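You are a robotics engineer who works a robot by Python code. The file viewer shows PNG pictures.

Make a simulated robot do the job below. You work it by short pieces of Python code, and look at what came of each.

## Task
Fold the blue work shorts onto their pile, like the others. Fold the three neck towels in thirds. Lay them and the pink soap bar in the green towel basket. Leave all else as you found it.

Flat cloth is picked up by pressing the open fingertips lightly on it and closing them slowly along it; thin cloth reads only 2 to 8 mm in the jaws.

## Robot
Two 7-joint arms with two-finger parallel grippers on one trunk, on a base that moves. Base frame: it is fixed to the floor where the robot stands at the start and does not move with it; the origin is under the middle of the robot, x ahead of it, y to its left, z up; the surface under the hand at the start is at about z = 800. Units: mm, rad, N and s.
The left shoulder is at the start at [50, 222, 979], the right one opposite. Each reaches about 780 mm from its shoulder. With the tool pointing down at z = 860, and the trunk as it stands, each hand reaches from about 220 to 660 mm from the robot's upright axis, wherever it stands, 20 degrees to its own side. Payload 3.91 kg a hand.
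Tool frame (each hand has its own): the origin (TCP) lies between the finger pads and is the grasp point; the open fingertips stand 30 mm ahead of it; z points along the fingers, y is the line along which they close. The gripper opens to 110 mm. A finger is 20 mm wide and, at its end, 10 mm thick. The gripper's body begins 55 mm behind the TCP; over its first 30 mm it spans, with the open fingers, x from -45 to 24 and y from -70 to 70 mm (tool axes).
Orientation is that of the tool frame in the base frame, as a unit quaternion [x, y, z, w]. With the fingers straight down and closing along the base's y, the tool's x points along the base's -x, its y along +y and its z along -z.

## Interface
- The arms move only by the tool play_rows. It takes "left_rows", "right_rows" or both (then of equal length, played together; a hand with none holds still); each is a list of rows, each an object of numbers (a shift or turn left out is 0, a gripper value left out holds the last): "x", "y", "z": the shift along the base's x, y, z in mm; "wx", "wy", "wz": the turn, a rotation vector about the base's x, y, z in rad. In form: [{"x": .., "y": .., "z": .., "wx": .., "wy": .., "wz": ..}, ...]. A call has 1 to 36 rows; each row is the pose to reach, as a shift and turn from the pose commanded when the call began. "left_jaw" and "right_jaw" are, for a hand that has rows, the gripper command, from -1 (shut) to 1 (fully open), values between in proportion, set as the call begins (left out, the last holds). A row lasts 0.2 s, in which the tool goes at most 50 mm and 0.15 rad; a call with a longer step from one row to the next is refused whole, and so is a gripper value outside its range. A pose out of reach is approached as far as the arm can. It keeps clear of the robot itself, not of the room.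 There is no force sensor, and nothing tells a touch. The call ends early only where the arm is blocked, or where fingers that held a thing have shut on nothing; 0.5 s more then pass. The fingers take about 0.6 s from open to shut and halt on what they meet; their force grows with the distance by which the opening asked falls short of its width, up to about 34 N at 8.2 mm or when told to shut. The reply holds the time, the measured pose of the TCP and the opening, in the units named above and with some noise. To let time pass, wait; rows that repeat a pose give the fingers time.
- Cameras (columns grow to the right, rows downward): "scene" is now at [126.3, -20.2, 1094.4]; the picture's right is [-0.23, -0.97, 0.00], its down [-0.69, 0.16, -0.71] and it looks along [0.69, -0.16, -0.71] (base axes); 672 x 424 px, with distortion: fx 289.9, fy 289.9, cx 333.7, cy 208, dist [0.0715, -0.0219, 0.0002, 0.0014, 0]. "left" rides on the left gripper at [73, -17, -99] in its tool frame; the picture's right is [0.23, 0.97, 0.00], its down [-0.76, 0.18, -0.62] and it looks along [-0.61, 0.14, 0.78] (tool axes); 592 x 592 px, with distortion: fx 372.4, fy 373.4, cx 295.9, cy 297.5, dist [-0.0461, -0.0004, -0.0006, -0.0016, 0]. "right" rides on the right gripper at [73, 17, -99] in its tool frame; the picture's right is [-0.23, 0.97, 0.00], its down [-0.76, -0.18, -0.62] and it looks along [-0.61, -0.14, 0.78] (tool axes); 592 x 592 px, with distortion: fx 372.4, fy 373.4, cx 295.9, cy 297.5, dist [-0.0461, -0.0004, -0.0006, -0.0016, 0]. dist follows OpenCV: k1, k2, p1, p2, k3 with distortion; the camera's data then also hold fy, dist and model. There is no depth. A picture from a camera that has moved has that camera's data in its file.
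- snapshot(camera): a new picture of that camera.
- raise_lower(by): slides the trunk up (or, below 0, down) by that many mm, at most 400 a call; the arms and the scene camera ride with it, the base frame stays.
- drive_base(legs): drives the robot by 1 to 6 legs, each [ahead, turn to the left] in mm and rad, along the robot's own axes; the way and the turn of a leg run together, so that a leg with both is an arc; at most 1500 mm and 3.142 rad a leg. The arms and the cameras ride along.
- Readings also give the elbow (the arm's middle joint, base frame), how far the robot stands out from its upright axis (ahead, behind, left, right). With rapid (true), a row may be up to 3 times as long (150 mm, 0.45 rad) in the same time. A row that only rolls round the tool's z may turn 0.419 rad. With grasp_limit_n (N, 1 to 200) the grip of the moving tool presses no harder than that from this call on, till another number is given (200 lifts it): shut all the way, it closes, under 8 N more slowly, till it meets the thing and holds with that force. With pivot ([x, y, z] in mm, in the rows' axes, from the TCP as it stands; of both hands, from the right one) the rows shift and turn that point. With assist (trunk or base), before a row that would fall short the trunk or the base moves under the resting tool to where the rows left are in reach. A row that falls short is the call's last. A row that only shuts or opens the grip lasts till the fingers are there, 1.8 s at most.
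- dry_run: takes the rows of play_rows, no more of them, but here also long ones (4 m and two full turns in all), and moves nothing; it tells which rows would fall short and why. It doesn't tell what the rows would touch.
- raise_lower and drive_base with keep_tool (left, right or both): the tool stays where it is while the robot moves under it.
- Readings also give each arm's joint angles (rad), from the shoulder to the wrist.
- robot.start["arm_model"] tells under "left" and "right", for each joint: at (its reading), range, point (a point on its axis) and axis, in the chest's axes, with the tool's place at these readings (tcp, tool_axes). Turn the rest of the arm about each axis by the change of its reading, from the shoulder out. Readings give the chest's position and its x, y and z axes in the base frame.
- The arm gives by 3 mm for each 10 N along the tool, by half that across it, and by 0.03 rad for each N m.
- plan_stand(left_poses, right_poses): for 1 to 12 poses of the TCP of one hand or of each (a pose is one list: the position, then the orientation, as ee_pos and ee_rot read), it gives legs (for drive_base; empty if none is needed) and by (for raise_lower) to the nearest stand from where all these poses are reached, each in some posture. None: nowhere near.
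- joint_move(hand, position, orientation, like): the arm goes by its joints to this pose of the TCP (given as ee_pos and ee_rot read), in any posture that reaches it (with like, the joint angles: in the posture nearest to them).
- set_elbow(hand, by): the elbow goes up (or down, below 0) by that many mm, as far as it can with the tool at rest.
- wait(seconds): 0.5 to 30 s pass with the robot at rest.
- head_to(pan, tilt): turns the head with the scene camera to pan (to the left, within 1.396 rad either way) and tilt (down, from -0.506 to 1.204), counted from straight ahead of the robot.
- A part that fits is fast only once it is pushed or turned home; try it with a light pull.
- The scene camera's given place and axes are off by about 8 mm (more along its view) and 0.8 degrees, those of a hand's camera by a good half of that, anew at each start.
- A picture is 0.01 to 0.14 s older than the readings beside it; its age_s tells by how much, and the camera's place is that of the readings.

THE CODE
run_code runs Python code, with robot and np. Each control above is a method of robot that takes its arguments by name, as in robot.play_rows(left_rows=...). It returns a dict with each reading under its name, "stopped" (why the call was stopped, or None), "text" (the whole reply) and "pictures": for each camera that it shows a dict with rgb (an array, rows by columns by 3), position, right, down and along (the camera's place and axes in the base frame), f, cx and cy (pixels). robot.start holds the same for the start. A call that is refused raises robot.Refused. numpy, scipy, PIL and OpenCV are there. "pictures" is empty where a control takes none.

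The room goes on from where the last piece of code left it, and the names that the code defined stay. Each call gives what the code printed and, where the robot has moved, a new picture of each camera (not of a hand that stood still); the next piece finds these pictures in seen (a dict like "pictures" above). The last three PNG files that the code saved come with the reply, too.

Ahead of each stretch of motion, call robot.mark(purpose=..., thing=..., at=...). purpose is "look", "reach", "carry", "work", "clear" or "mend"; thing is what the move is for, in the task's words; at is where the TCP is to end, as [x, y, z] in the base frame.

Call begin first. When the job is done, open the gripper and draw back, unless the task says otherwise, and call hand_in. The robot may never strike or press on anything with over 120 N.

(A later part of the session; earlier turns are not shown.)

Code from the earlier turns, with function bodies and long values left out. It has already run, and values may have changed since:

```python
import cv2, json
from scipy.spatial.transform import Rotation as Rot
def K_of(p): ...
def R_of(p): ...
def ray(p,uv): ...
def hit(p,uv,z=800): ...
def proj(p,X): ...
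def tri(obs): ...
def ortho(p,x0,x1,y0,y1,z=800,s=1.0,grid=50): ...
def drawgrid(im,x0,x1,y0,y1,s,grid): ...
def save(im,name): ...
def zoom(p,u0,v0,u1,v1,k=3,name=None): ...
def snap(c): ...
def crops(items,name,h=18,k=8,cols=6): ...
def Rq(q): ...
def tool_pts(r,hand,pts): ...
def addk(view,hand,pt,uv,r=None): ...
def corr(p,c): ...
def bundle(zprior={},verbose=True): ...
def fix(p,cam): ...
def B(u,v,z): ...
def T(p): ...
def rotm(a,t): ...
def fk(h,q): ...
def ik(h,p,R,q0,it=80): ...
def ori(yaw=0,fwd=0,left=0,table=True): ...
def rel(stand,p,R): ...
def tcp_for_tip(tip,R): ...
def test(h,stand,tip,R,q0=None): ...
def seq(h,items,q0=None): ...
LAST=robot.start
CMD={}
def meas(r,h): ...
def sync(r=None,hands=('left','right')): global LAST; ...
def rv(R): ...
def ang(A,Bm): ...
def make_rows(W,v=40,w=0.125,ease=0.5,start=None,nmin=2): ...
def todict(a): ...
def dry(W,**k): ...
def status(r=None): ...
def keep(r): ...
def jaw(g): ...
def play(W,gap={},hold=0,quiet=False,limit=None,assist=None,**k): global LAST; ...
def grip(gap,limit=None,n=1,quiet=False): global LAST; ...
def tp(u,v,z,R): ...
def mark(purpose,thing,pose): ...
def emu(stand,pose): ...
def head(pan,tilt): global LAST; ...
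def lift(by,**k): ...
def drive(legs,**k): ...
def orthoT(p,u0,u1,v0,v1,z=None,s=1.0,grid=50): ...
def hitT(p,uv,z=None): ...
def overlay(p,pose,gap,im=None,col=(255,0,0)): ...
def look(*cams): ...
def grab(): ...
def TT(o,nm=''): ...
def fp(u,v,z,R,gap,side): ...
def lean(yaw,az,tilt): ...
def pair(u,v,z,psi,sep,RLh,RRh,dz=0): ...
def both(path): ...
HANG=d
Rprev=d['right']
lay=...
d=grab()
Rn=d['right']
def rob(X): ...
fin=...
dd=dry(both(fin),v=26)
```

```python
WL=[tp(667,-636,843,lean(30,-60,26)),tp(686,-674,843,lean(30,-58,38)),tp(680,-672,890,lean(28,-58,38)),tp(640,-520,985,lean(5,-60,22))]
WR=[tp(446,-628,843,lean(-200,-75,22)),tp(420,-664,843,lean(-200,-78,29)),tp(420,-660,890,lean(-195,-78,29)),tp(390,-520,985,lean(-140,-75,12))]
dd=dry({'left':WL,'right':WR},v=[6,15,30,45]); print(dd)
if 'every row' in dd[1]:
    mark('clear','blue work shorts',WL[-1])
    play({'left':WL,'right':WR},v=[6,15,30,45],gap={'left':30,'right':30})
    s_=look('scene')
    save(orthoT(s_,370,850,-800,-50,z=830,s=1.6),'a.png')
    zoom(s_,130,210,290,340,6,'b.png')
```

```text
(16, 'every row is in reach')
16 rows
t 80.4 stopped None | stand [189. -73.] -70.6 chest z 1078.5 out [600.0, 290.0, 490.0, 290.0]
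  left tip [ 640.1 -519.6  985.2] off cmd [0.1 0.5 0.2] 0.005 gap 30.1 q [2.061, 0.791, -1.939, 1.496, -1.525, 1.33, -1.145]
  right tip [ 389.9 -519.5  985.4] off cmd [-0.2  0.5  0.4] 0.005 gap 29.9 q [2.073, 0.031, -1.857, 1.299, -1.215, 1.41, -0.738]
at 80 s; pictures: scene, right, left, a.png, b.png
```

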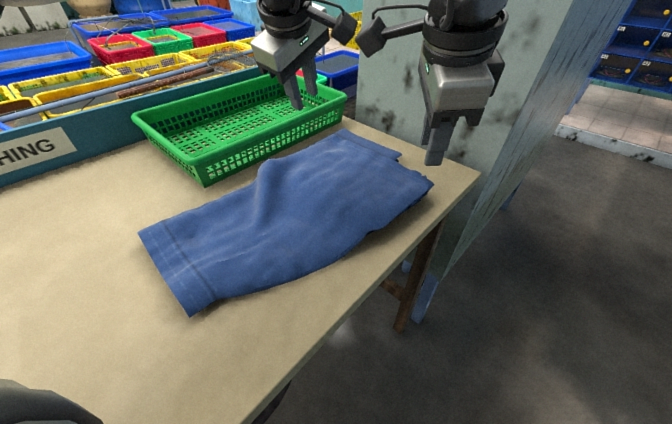

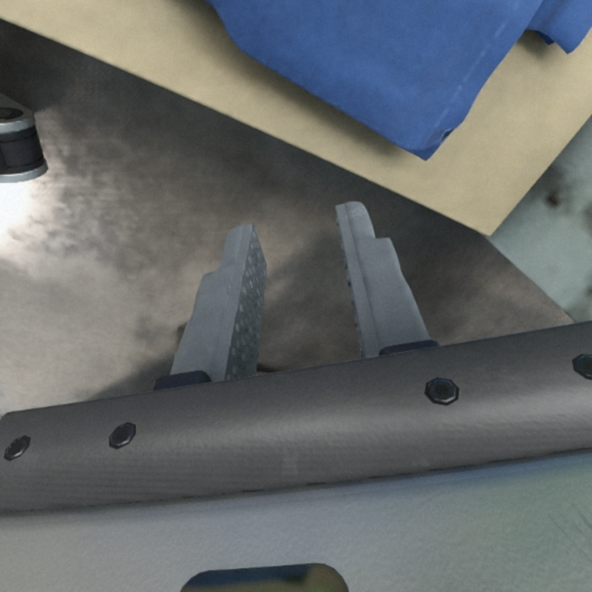

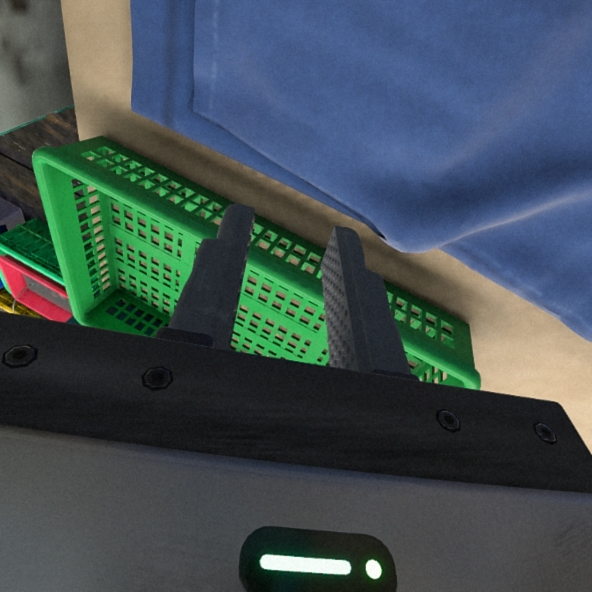

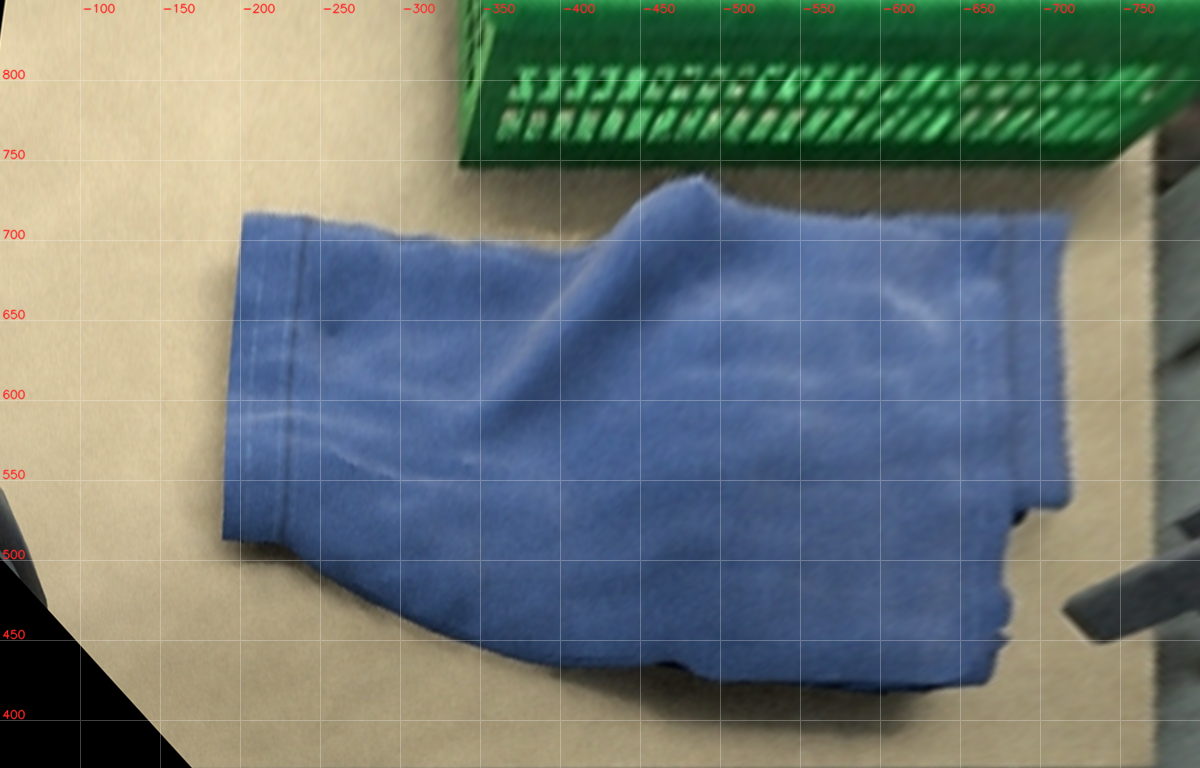

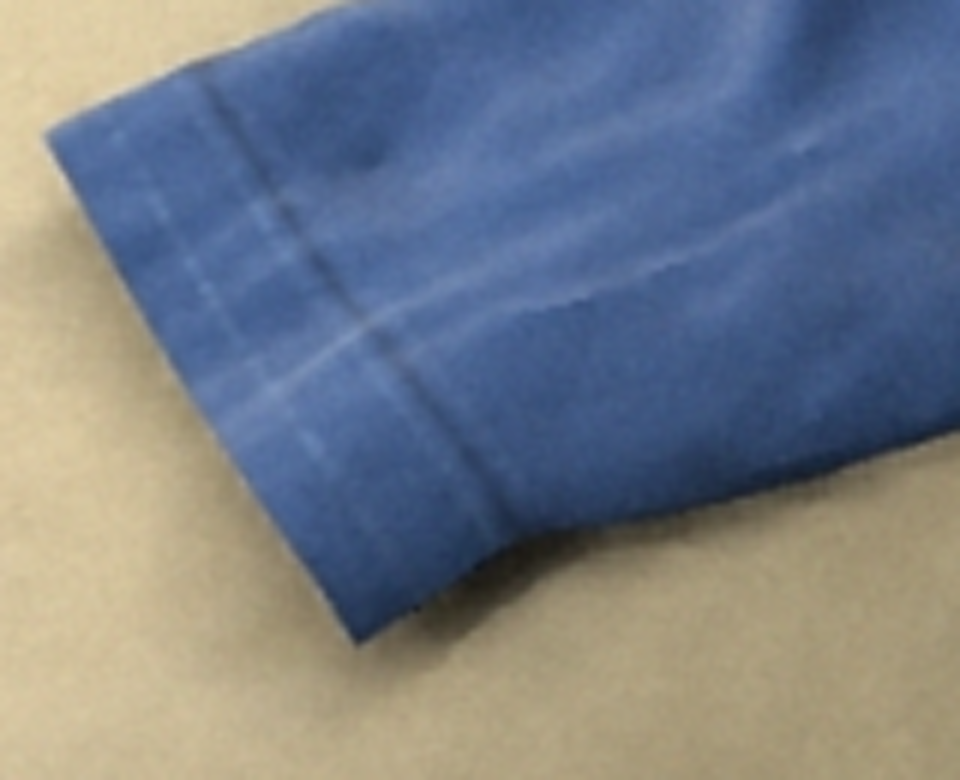

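```python
d=grab(); SLAY=d['scene']
print('pillar',np.round(hitT(SLAY,(435,288),0)),np.round(hitT(SLAY,(357,128),800)))
Rw=lean(-180,-90,8)
mark('reach','blue work shorts, waistband',tp(640,-218,806,Rw))
drive([[0,0.97]])
WR=[tp(650,-185,935,lean(-140,-90,9)),tp(640,-212,880,Rw)]
pl,Rl=CMD['left']
WL=[tp(700,115,975,lean(35,0,14)),tp(600,130,970,lean(15,0,8))]
dd=dry({'left':WL,'right':WR},v=35); print(dd)
if 'every row' in dd[1]:
    play({'left':WL,'right':WR},v=35,w=0.14,gap={'right':76})
    s_=head(-0.35,0.8)
```

```text
pillar [  412. -1058.     0.] [ 725. -786.  800.]
drive took 2.9
t 83.3 stopped None | stand [188. -70.] -14.4 chest z 1078.5 out [600.0, 290.0, 490.0, 290.0]
  left tip [809.8  56.2 985.2] off cmd [0. 0. 0.] 0.0 gap 30.1 q [2.059, 0.789, -1.939, 1.494, -1.525, 1.33, -1.145]
  right tip [ 671.3 -152.4  985.3] off cmd [0. 0. 0.] 0.0 gap 29.9 q [2.073, 0.031, -1.859, 1.295, -1.216, 1.41, -0.738]
(15, 'every row is in reach')
14 rows
t 86.7 stopped None | stand [188. -70.] -14.4 chest z 1078.9 out [570.0, 290.0, 570.0, 290.0]
  left tip [599.4 130.7 970.2] off cmd [-0.7  0.8  0.2] 0.004 gap 30.1 q [2.231, 1.293, -1.88, 2.204, -1.363, 1.672, -1.74]
  right tip [ 639.9 -211.9  880. ] off cmd [-0.   0.1 -0. ] 0.003 gap 76.3 q [2.032, 0.054, -2.166, 1.391, -1.063, 1.267, 0.857]
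at 88 s; pictures: scene, right, left
```

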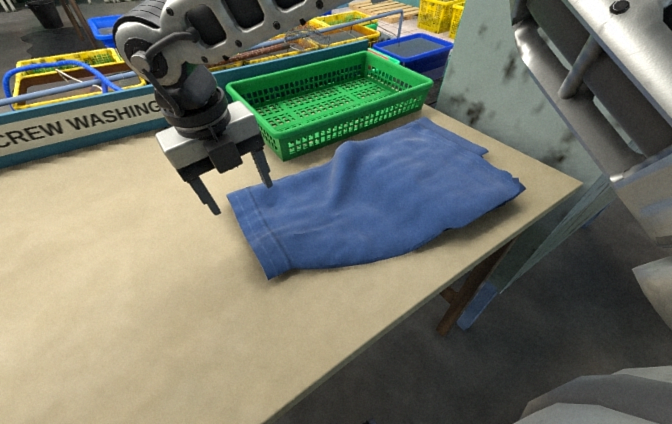

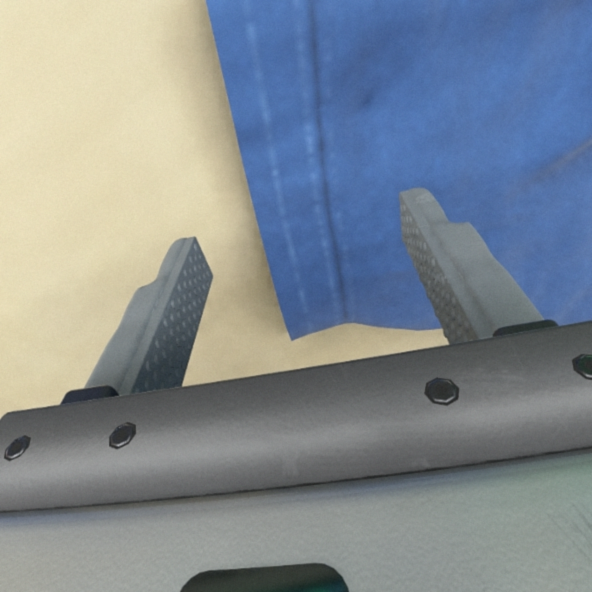

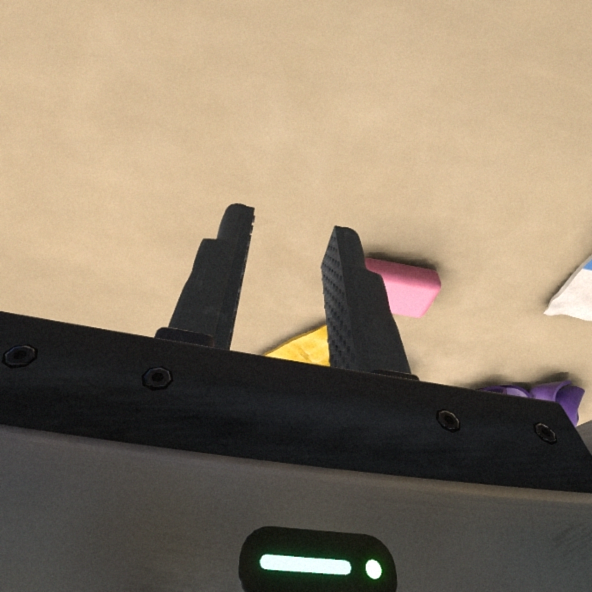

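```python
d=grab()
TT([(d['scene'],(268,279)),(d['right'],(291,339)),(SLAY,(189.5,317))],'near waist corner')
TT([(d['scene'],(227,195)),(SLAY,(138,232))],'far waist corner')
for z in (812,820,830): print(z,np.round(hitT(d['right'],[(207,2),(232,100),(256,200),(291,339),(318,100)],z)[:,:2]).tolist())
Rw=lean(-184,-94,8)
g=fp(634,-258,808,Rw,76,1)
save(np.hstack([overlay(d['right'],g,76),cv2.resize(zoom(d['scene'],200,170,330,300,4),(592,592))]),'a.png')
```

```text
near waist corner [ 525. -189.  814.] [[-0.1, 0.4], [1.0, -0.2], [-0.4, -0.1]]
far waist corner [ 723. -203.  822.] [[0.0, -0.3], [0.0, 0.3]]
812 [[718.0, -201.0], [680.0, -198.0], [630.0, -195.0], [523.0, -188.0], [670.0, -238.0]]
820 [[718.0, -201.0], [681.0, -199.0], [633.0, -195.0], [531.0, -189.0], [672.0, -237.0]]
830 [[717.0, -201.0], [683.0, -199.0], [637.0, -196.0], [540.0, -190.0], [674.0, -235.0]]
at 88 s; pictures: a.png
```

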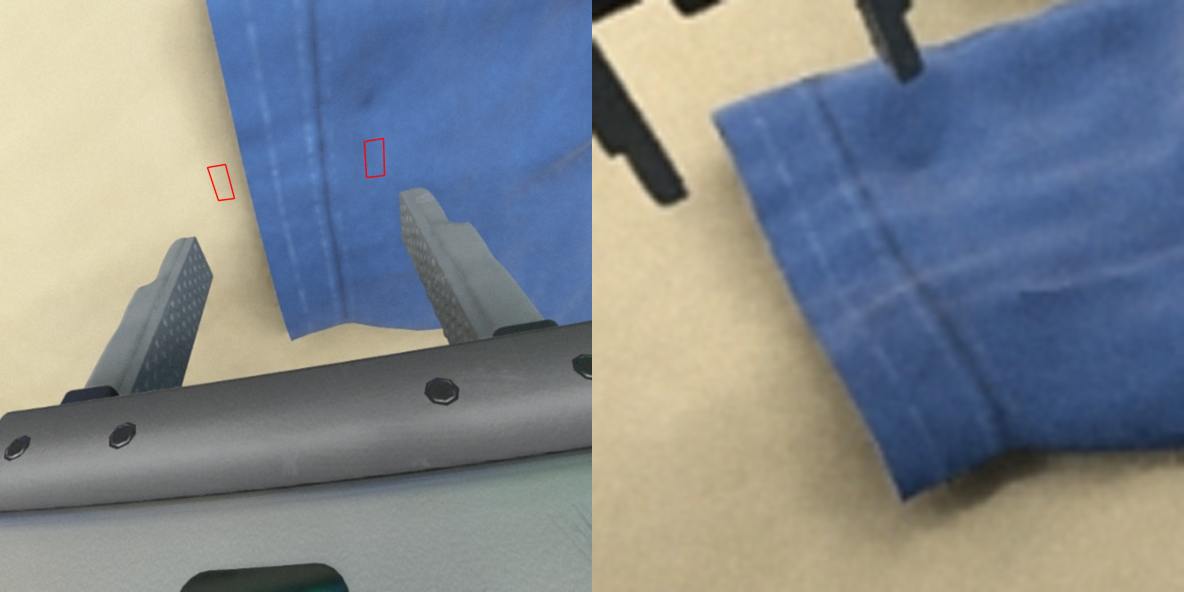

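```python
Rw=lean(-184,-94,6)
g=fp(640,-253,807,Rw,66,1)
mark('reach','blue work shorts, waistband',g)
play({'right':[(g[0]+np.array([0,0,22]),Rw),g]},v=[30,10],gap={'right':66})
a=look('right')
e=Rw[:,1].copy(); e[2]=0
g2=(g[0]+e*17,Rw)
play({'right':[g2]},v=1.6,ease=0,gap={'right':0},limit=7.5)
b=look('right')
save(np.hstack([zoom(a,130,80,470,380,2),zoom(b,130,80,470,380,2)]),'a.png')
```

```text
6 rows
t 89.7 stopped None | stand [188. -70.] -14.4 chest z 1079.0 out [580.0, 290.0, 570.0, 290.0]
  left tip [599.4 130.7 970.2] off cmd [-0.6  0.7  0.2] 0.003 gap 30.1 q [2.231, 1.293, -1.88, 2.204, -1.363, 1.672, -1.74]
  right tip [ 641.9 -219.7  804.5] off cmd [-0.4  0.6  0.9] 0.001 gap 66.2 q [1.888, 0.054, -2.239, 1.375, -1.14, 1.124, 0.929]
11 rows
t 92.3 stopped None | stand [188. -70.] -14.4 chest z 1078.6 out [580.0, 290.0, 570.0, 310.0]
  left tip [600.  130.4 969.8] off cmd [-0.   0.5 -0.2] 0.003 gap 30.1 q [2.229, 1.29, -1.88, 2.201, -1.363, 1.67, -1.74]
  right tip [ 641.  -236.6  804.3] off cmd [-0.1  0.5  0.7] 0.002 gap 30.8 q [1.874, 0.115, -2.217, 1.4, -1.185, 1.141, 0.92]
at 92 s; pictures: scene, right, a.png
```

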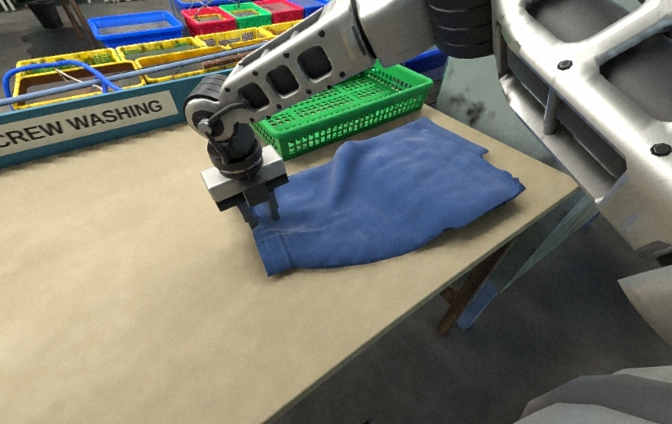

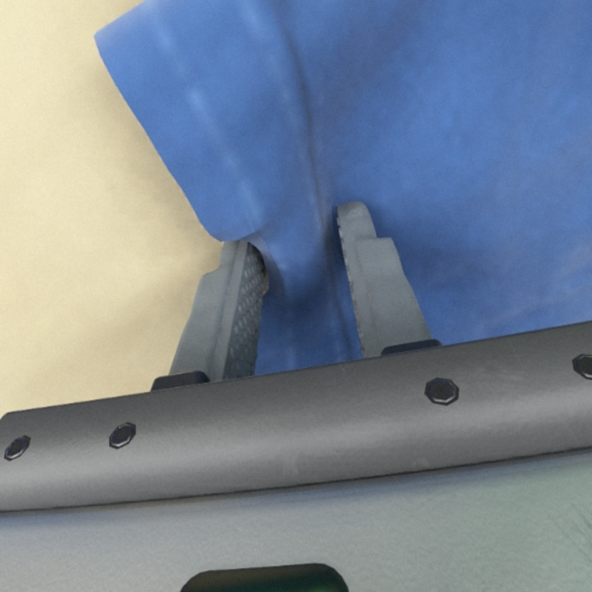

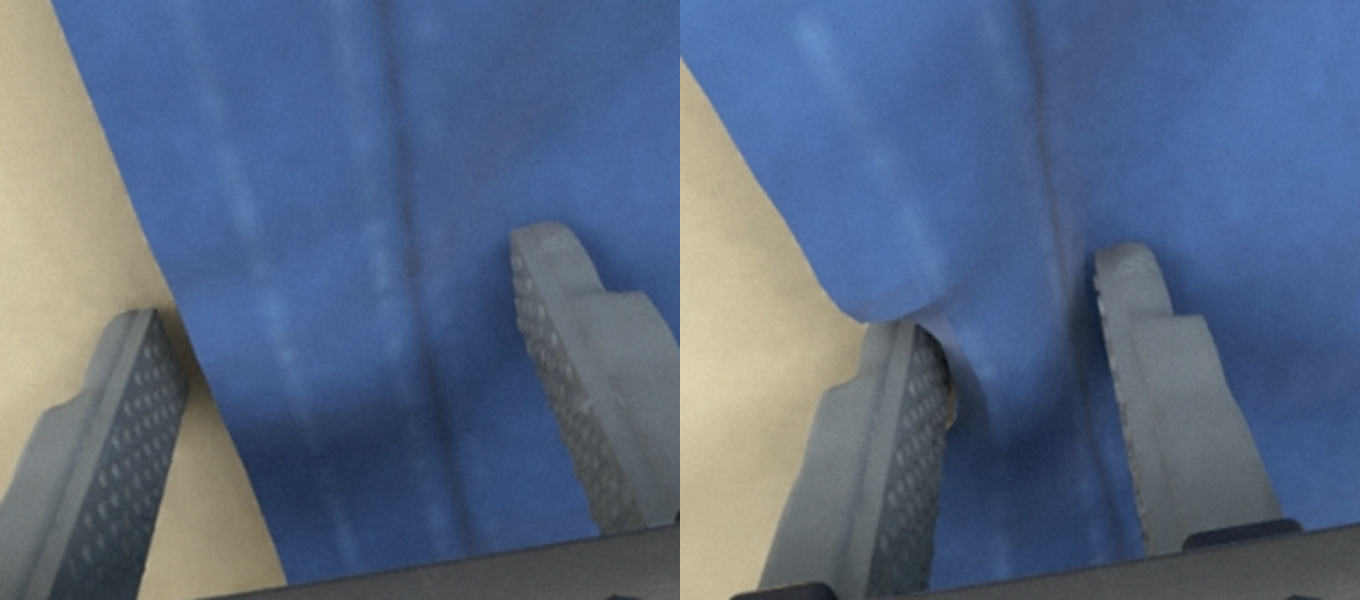

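```python
g3=(g2[0]+e*8+np.array([0,0,0.5]),Rw)
play({'right':[g3]},v=3,ease=0,gap={'right':0},limit=200,hold=1)
a=look('right')
mark('work','blue work shorts, fold waist onto the legs',tp(640,-668,860,Rw))
play({'right':[tp(640,-270,850,lean(-184,-94,8)),tp(640,-325,915,lean(-183,-94,8))]},v=26)
save(zoom(a,130,80,470,380,2),'a.png')
```

```text
4 rows
t 93.7 stopped None | stand [188. -70.] -14.4 chest z 1078.6 out [580.0, 290.0, 570.0, 320.0]
  left tip [599.8 130.6 969.9] off cmd [-0.2  0.7 -0.1] 0.004 gap 30.1 q [2.229, 1.292, -1.878, 2.201, -1.363, 1.67, -1.74]
  right tip [ 640.8 -243.4  805.7] off cmd [0.3 1.7 1.6] 0.002 gap 10.6 q [1.88, 0.131, -2.22, 1.41, -1.19, 1.141, 0.913]
7 rows
t 96.2 stopped None | stand [188. -70.] -14.4 chest z 1078.5 out [600.0, 290.0, 570.0, 380.0]
  left tip [600.  130.3 969.9] off cmd [-0.1  0.4 -0.1] 0.003 gap 30.1 q [2.229, 1.292, -1.878, 2.201, -1.363, 1.67, -1.74]
  right tip [ 639.7 -325.2  915.4] off cmd [-0.3 -0.3  0.4] 0.005 gap 10.6 q [2.084, 0.344, -2.169, 1.454, -1.127, 1.358, 0.712]
at 97 s; pictures: scene, right, a.png
```

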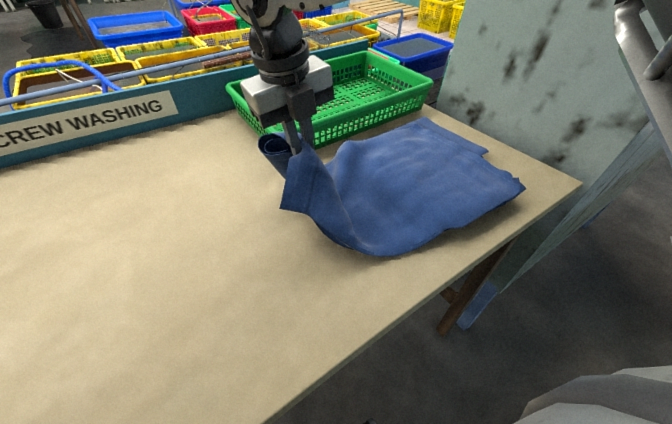

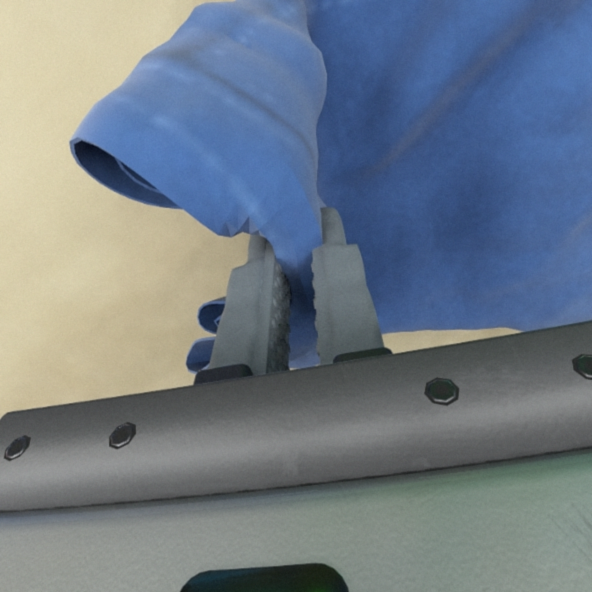

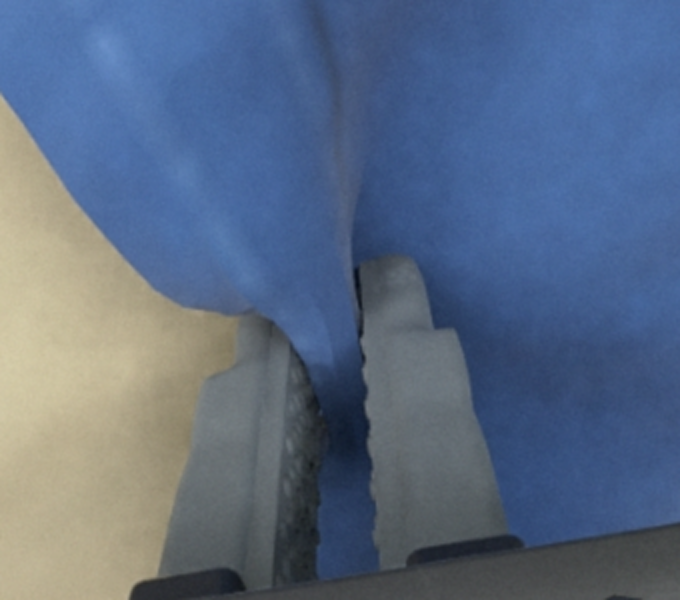

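```python
WR=[tp(640,-398,995,lean(-182,-90,3)),tp(641,-470,1030,lean(-181,-40,3)),tp(642,-565,965,lean(-180,-20,6)),tp(642,-640,892,lean(-180,-30,11)),tp(642,-667,866,lean(-180,-35,14))]
dd=dry({'right':WR},v=27); print(dd)
if 'every row' in dd[1]:
    play({'right':WR},v=27)
    s_=look('scene')
    save(orthoT(s_,370,850,-850,-350,z=845,s=1.8),'a.png')
```

```text
(19, 'every row is in reach')
19 rows
t 100.9 stopped None | stand [188. -70.] -14.4 chest z 1078.6 out [650.0, 290.0, 570.0, 520.0]
  left tip [600.  130.4 969.8] off cmd [-0.   0.5 -0.2] 0.003 gap 30.1 q [2.229, 1.292, -1.878, 2.201, -1.363, 1.67, -1.74]
  right tip [ 642.1 -667.1  866.2] off cmd [-0.  -0.1  0.2] 0.004 gap 10.6 q [1.866, 0.857, -2.169, 0.983, -1.304, 1.148, -0.182]
at 101 s; pictures: scene, right, a.png
```

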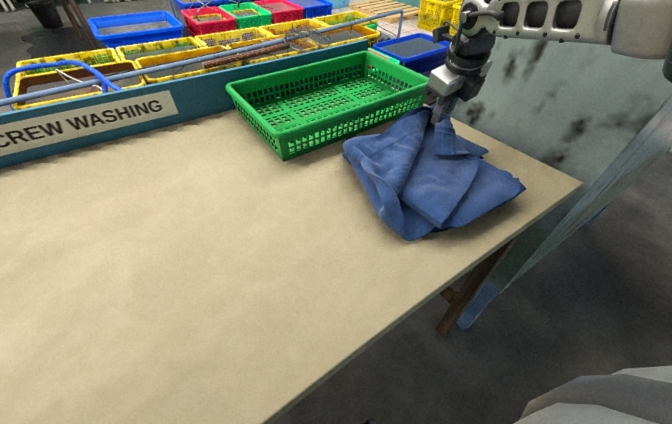

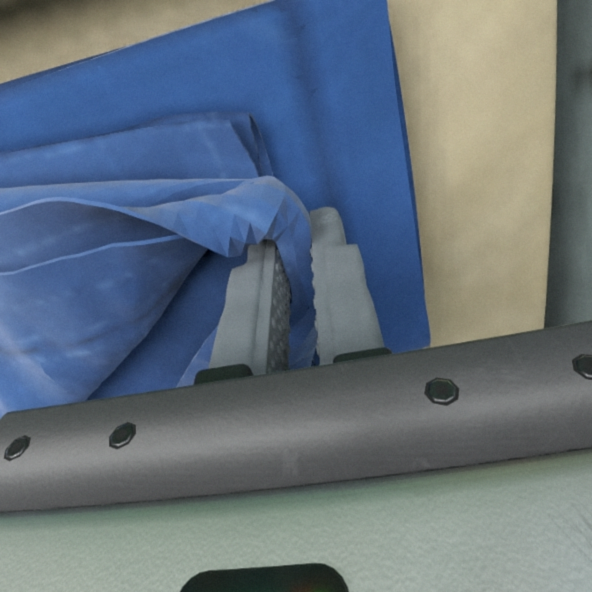

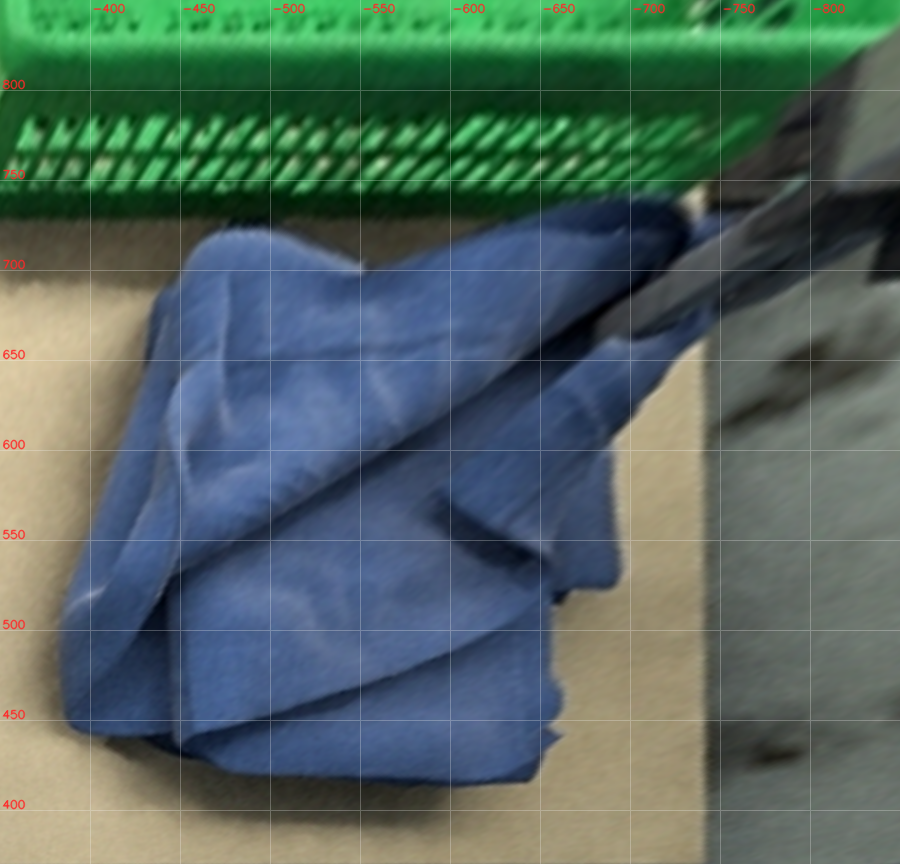

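```python
d=grab()
im=zoom(d['scene'],330,85,540,255,6); im=np.clip(255*(im/200.)**0.9,0,255).astype(np.uint8); save(im,'a.png')
im=zoom(d['right'],0,80,400,430,3); save(im,'b.png')
save(orthoT(d['right'],480,760,-760,-480,z=860,s=3),'c.png')
```

```text
at 101 s; pictures: a.png, b.png, c.png
```

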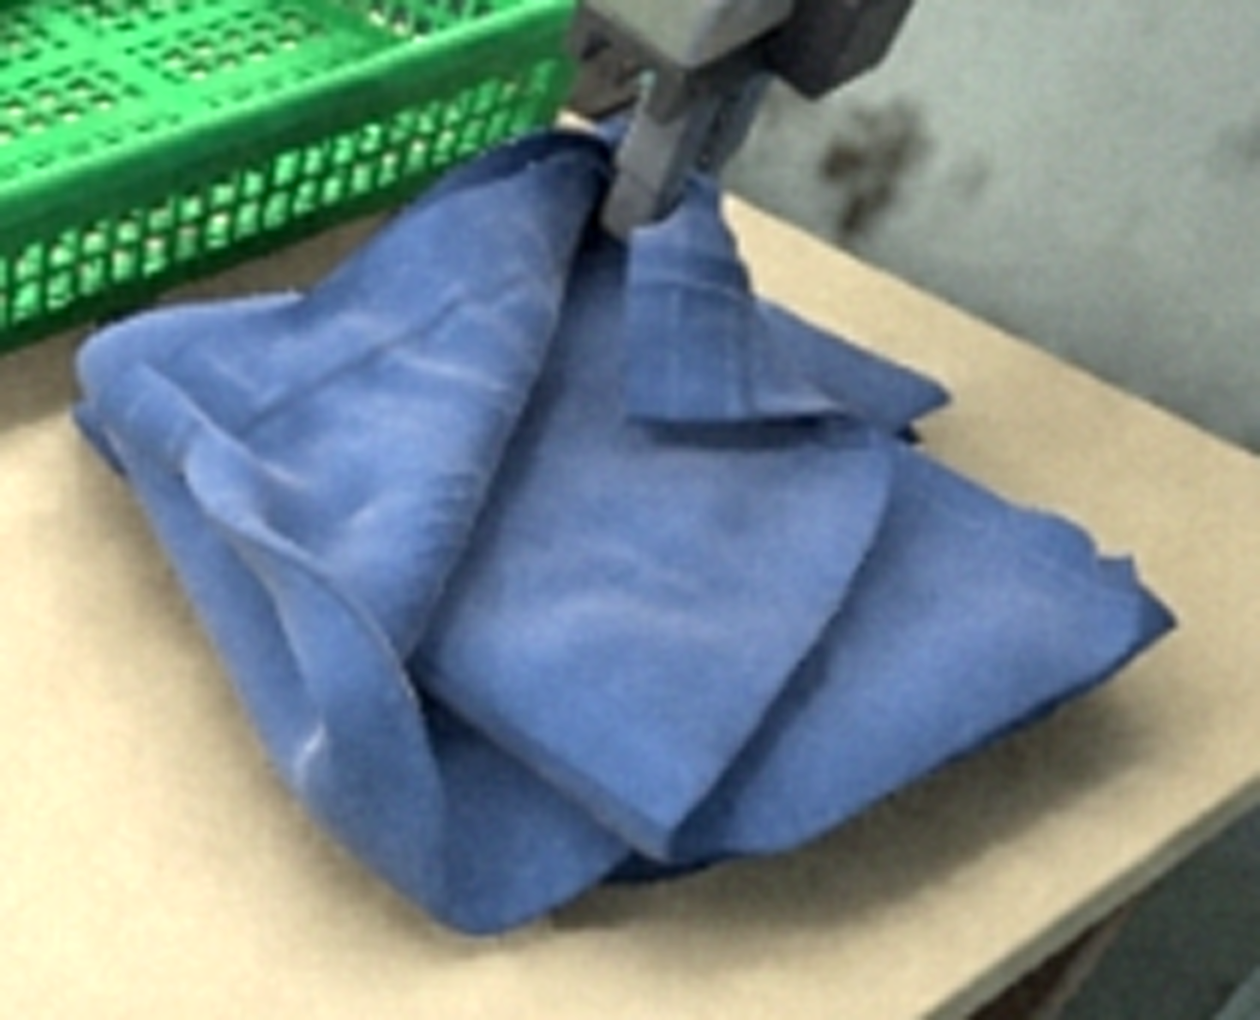

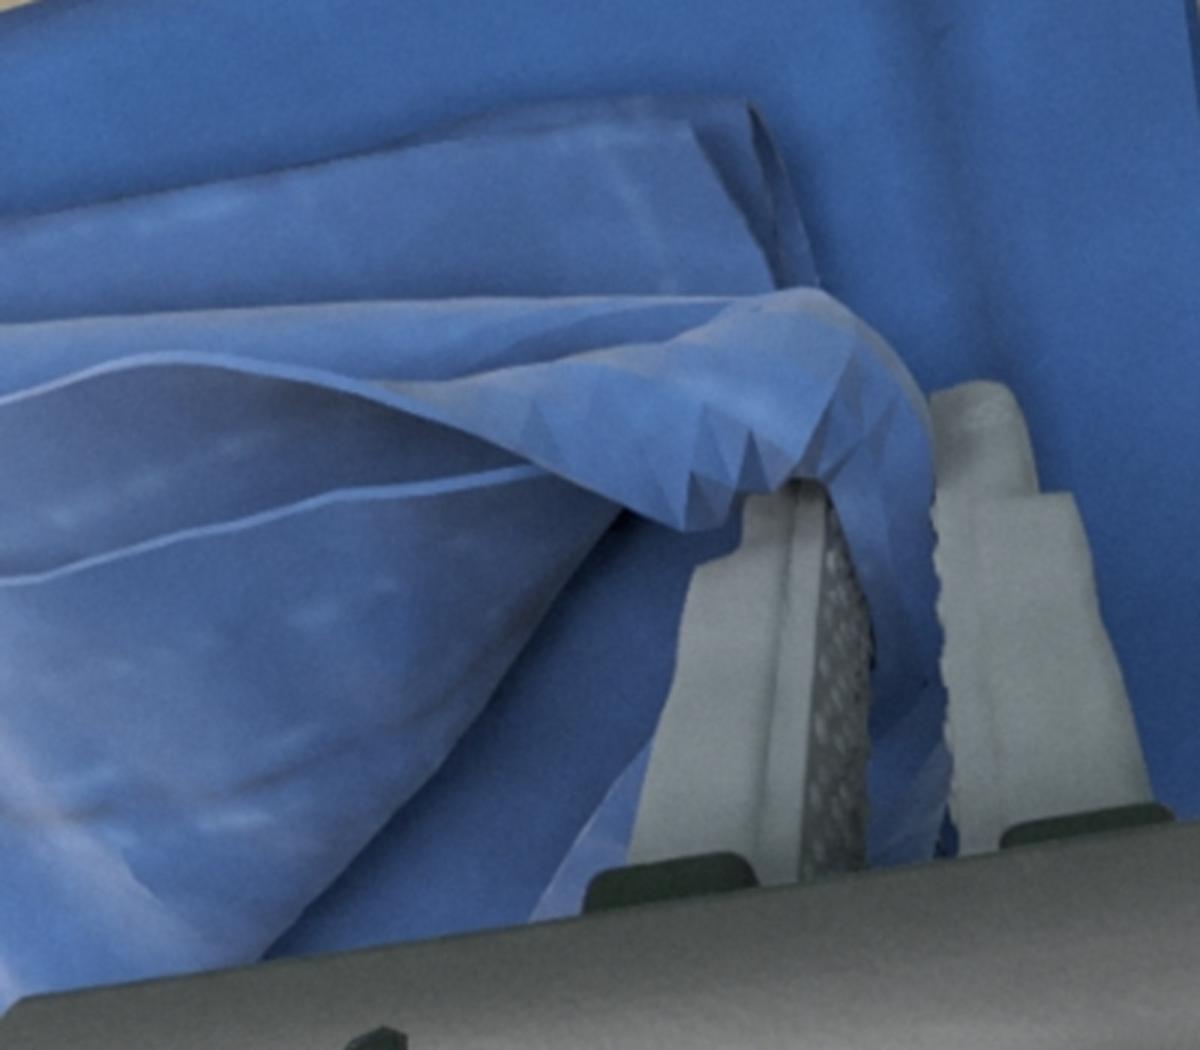

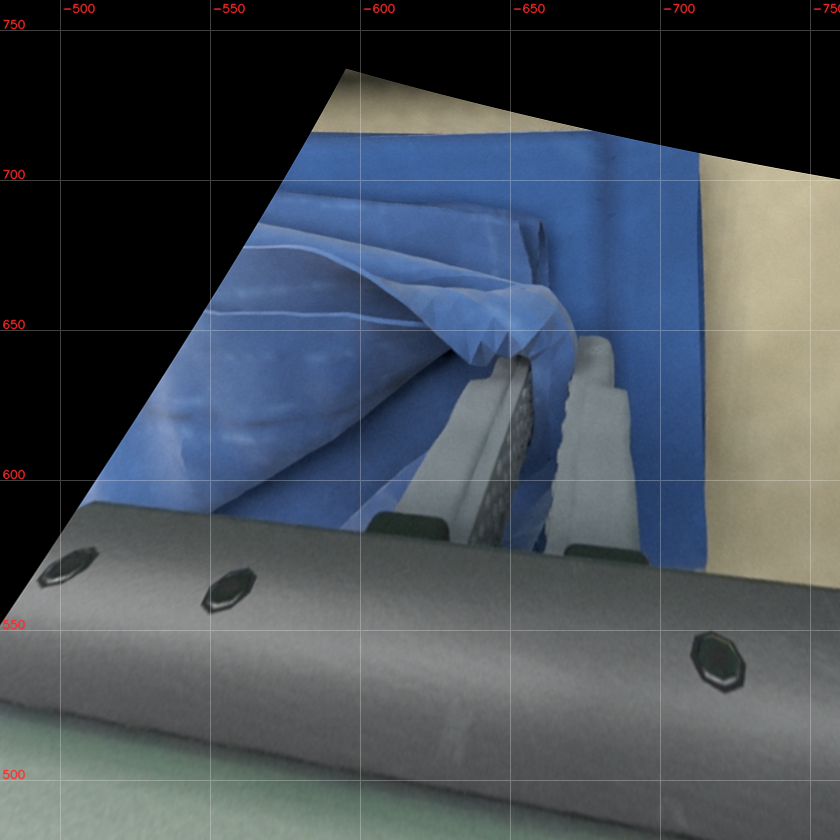

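```python
WR=[tp(640,-680,860,lean(-180,-35,17)),tp(636,-738,853,lean(-180,-40,28)),tp(636,-738,900,lean(-180,-40,28)),tp(625,-620,985,lean(-180,-40,10)),tp(610,-520,985,lean(-180,0,0))]
dd=dry({'right':WR},v=[6,16,30,40,40]); print(dd)
if 'every row' in dd[1]:
    mark('mend','blue work shorts, waistband',WR[-1])
    play({'right':WR},v=[6,16,30,40,40],gap={'right':34})
    s_,b=look('scene','right')
    im=zoom(s_,330,85,540,255,6); im=np.clip(255*(im/200.)**0.9,0,255).astype(np.uint8); save(im,'a.png')
    save(orthoT(b,400,760,-780,-350,z=860,s=2.5),'c.png')
```

```text
(16, 'every row is in reach')
16 rows
t 104.8 stopped None | stand [188. -70.] -14.4 chest z 1077.8 out [620.0, 290.0, 570.0, 490.0]
  left tip [600.  130.3 969.9] off cmd [ 0.   0.4 -0.1] 0.003 gap 30.1 q [2.231, 1.29, -1.878, 2.201, -1.361, 1.672, -1.74]
  right tip [ 610.1 -519.5  985.2] off cmd [0.1 0.5 0.2] 0.003 gap 33.5 q [2.098, 0.789, -2.026, 1.248, -1.206, 1.625, 0.138]
at 105 s; pictures: scene, right, a.png, c.png
```

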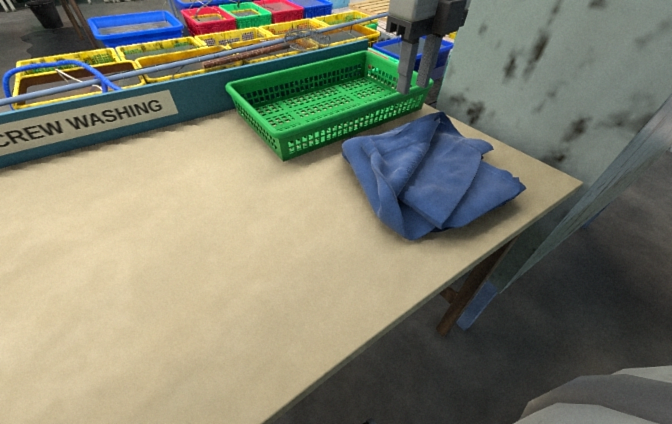

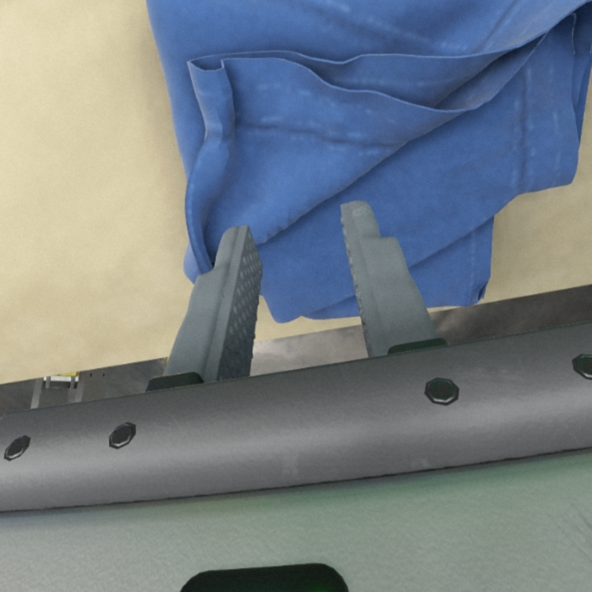

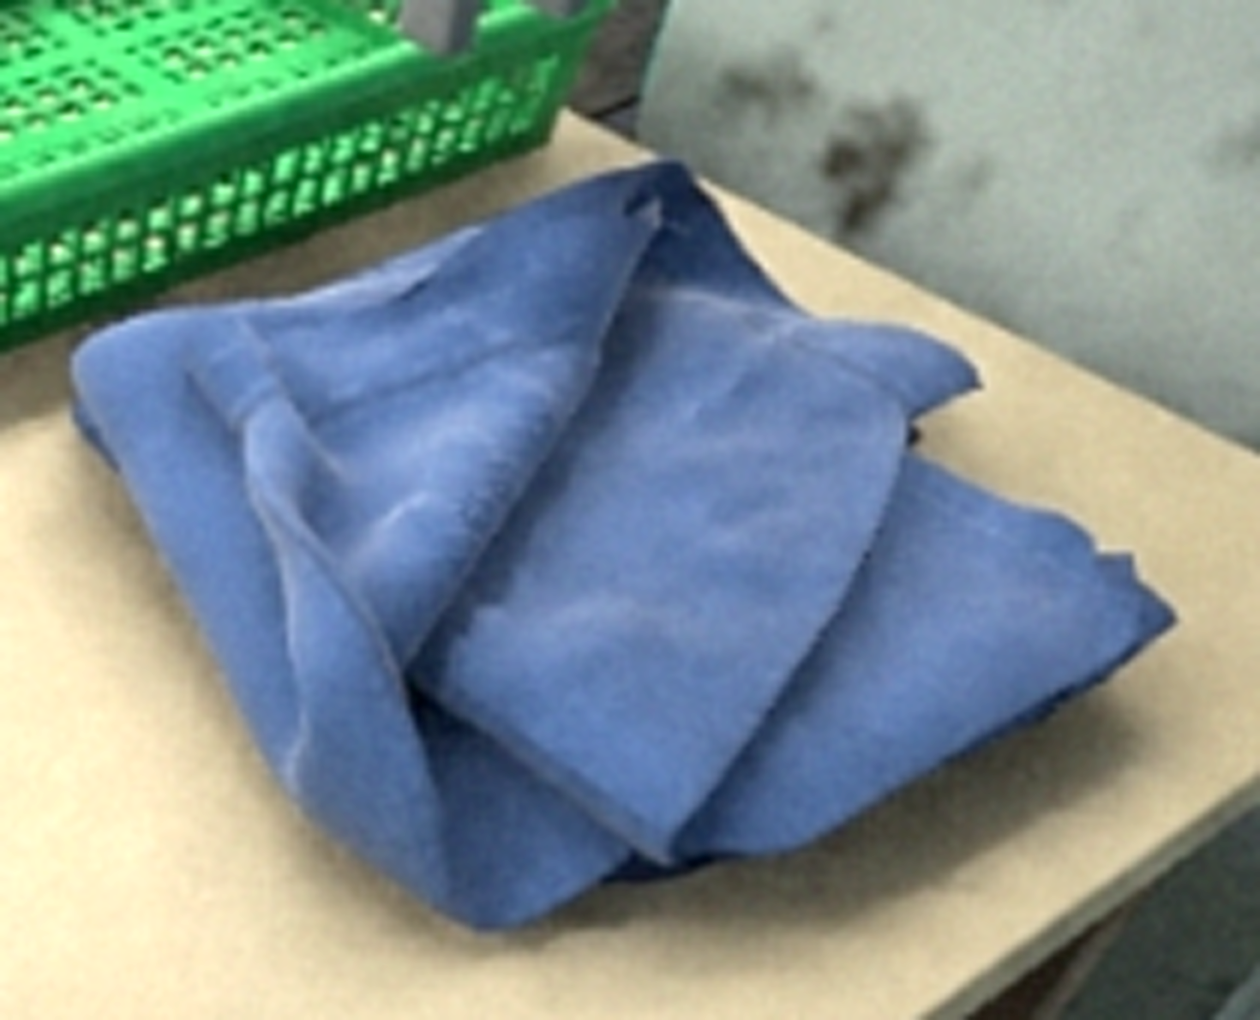

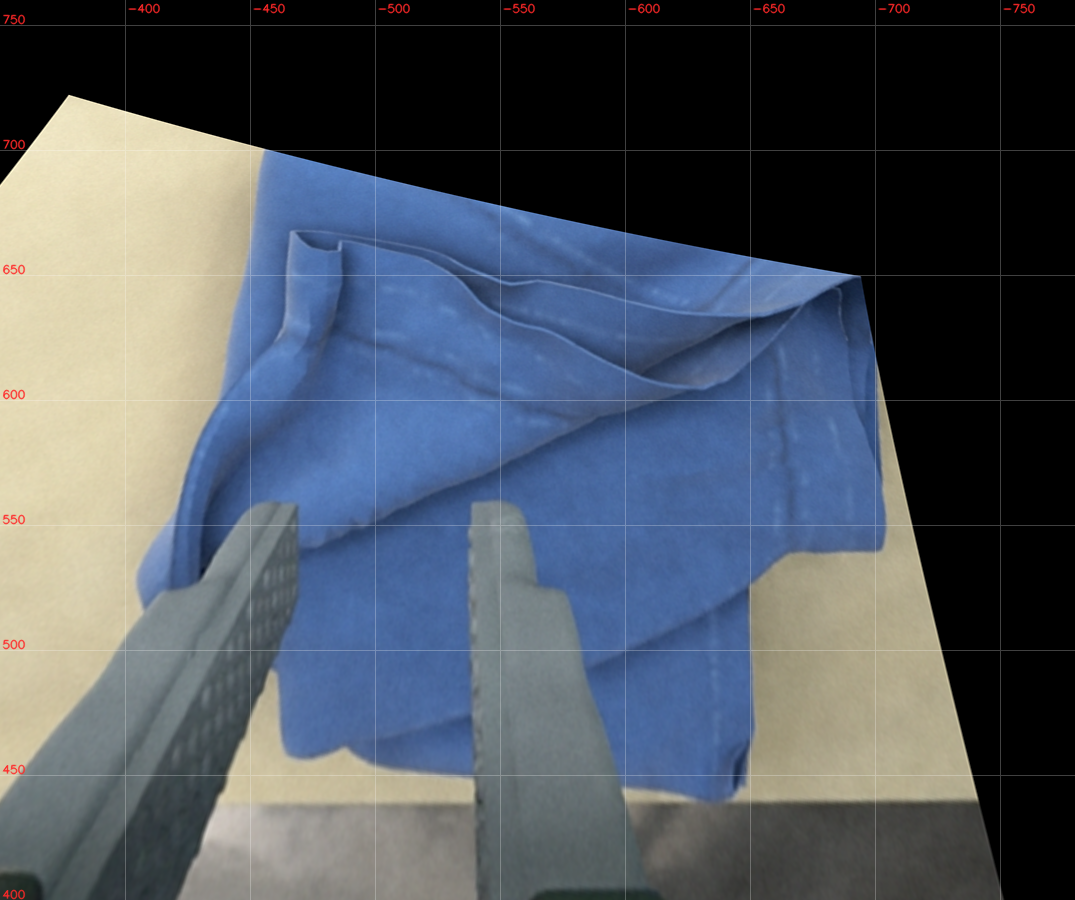

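```python
d=grab(); Ra=d['right']; Sa=d['scene']
Rc=lean(-92,-90,14)
WR=[tp(618,-580,965,lean(-130,-90,8)),tp(622,-618,925,Rc)]
dd=dry({'right':WR+[tp(622,-632,860,Rc),tp(680,-670,880,lean(-95,-55,24)),tp(715,-700,862,lean(-100,-45,30)),tp(722,-735,858,lean(-100,-42,38))]},v=35,w=0.14); print(dd)
if 'every row' in dd[1]:
    mark('mend','blue work shorts, waistband centre',tp(622,-632,860,Rc))
    play({'right':WR},v=35,w=0.14,gap={'right':60})
    b=look('right')
    save(np.hstack([zoom(Ra,150,0,592,260,2),cv2.resize(zoom(b,100,0,500,340,2),(612,520))]),'a.png')
    save(zoom(b,0,0,592,400,2),'b.png')
```

```text
(20, 'every row is in reach')
13 rows
t 107.9 stopped None | stand [188. -70.] -14.4 chest z 1079.0 out [610.0, 290.0, 570.0, 490.0]
  left tip [600.  130.4 969.9] off cmd [-0.   0.5 -0.1] 0.003 gap 30.1 q [2.229, 1.292, -1.88, 2.203, -1.365, 1.67, -1.74]
  right tip [ 622.2 -617.4  924.7] off cmd [ 0.1  0.6 -0.3] 0.003 gap 59.5 q [1.943, 0.799, -2.044, 1.122, -1.499, 1.508, -1.518]
at 108 s; pictures: scene, right, a.png, b.png
```

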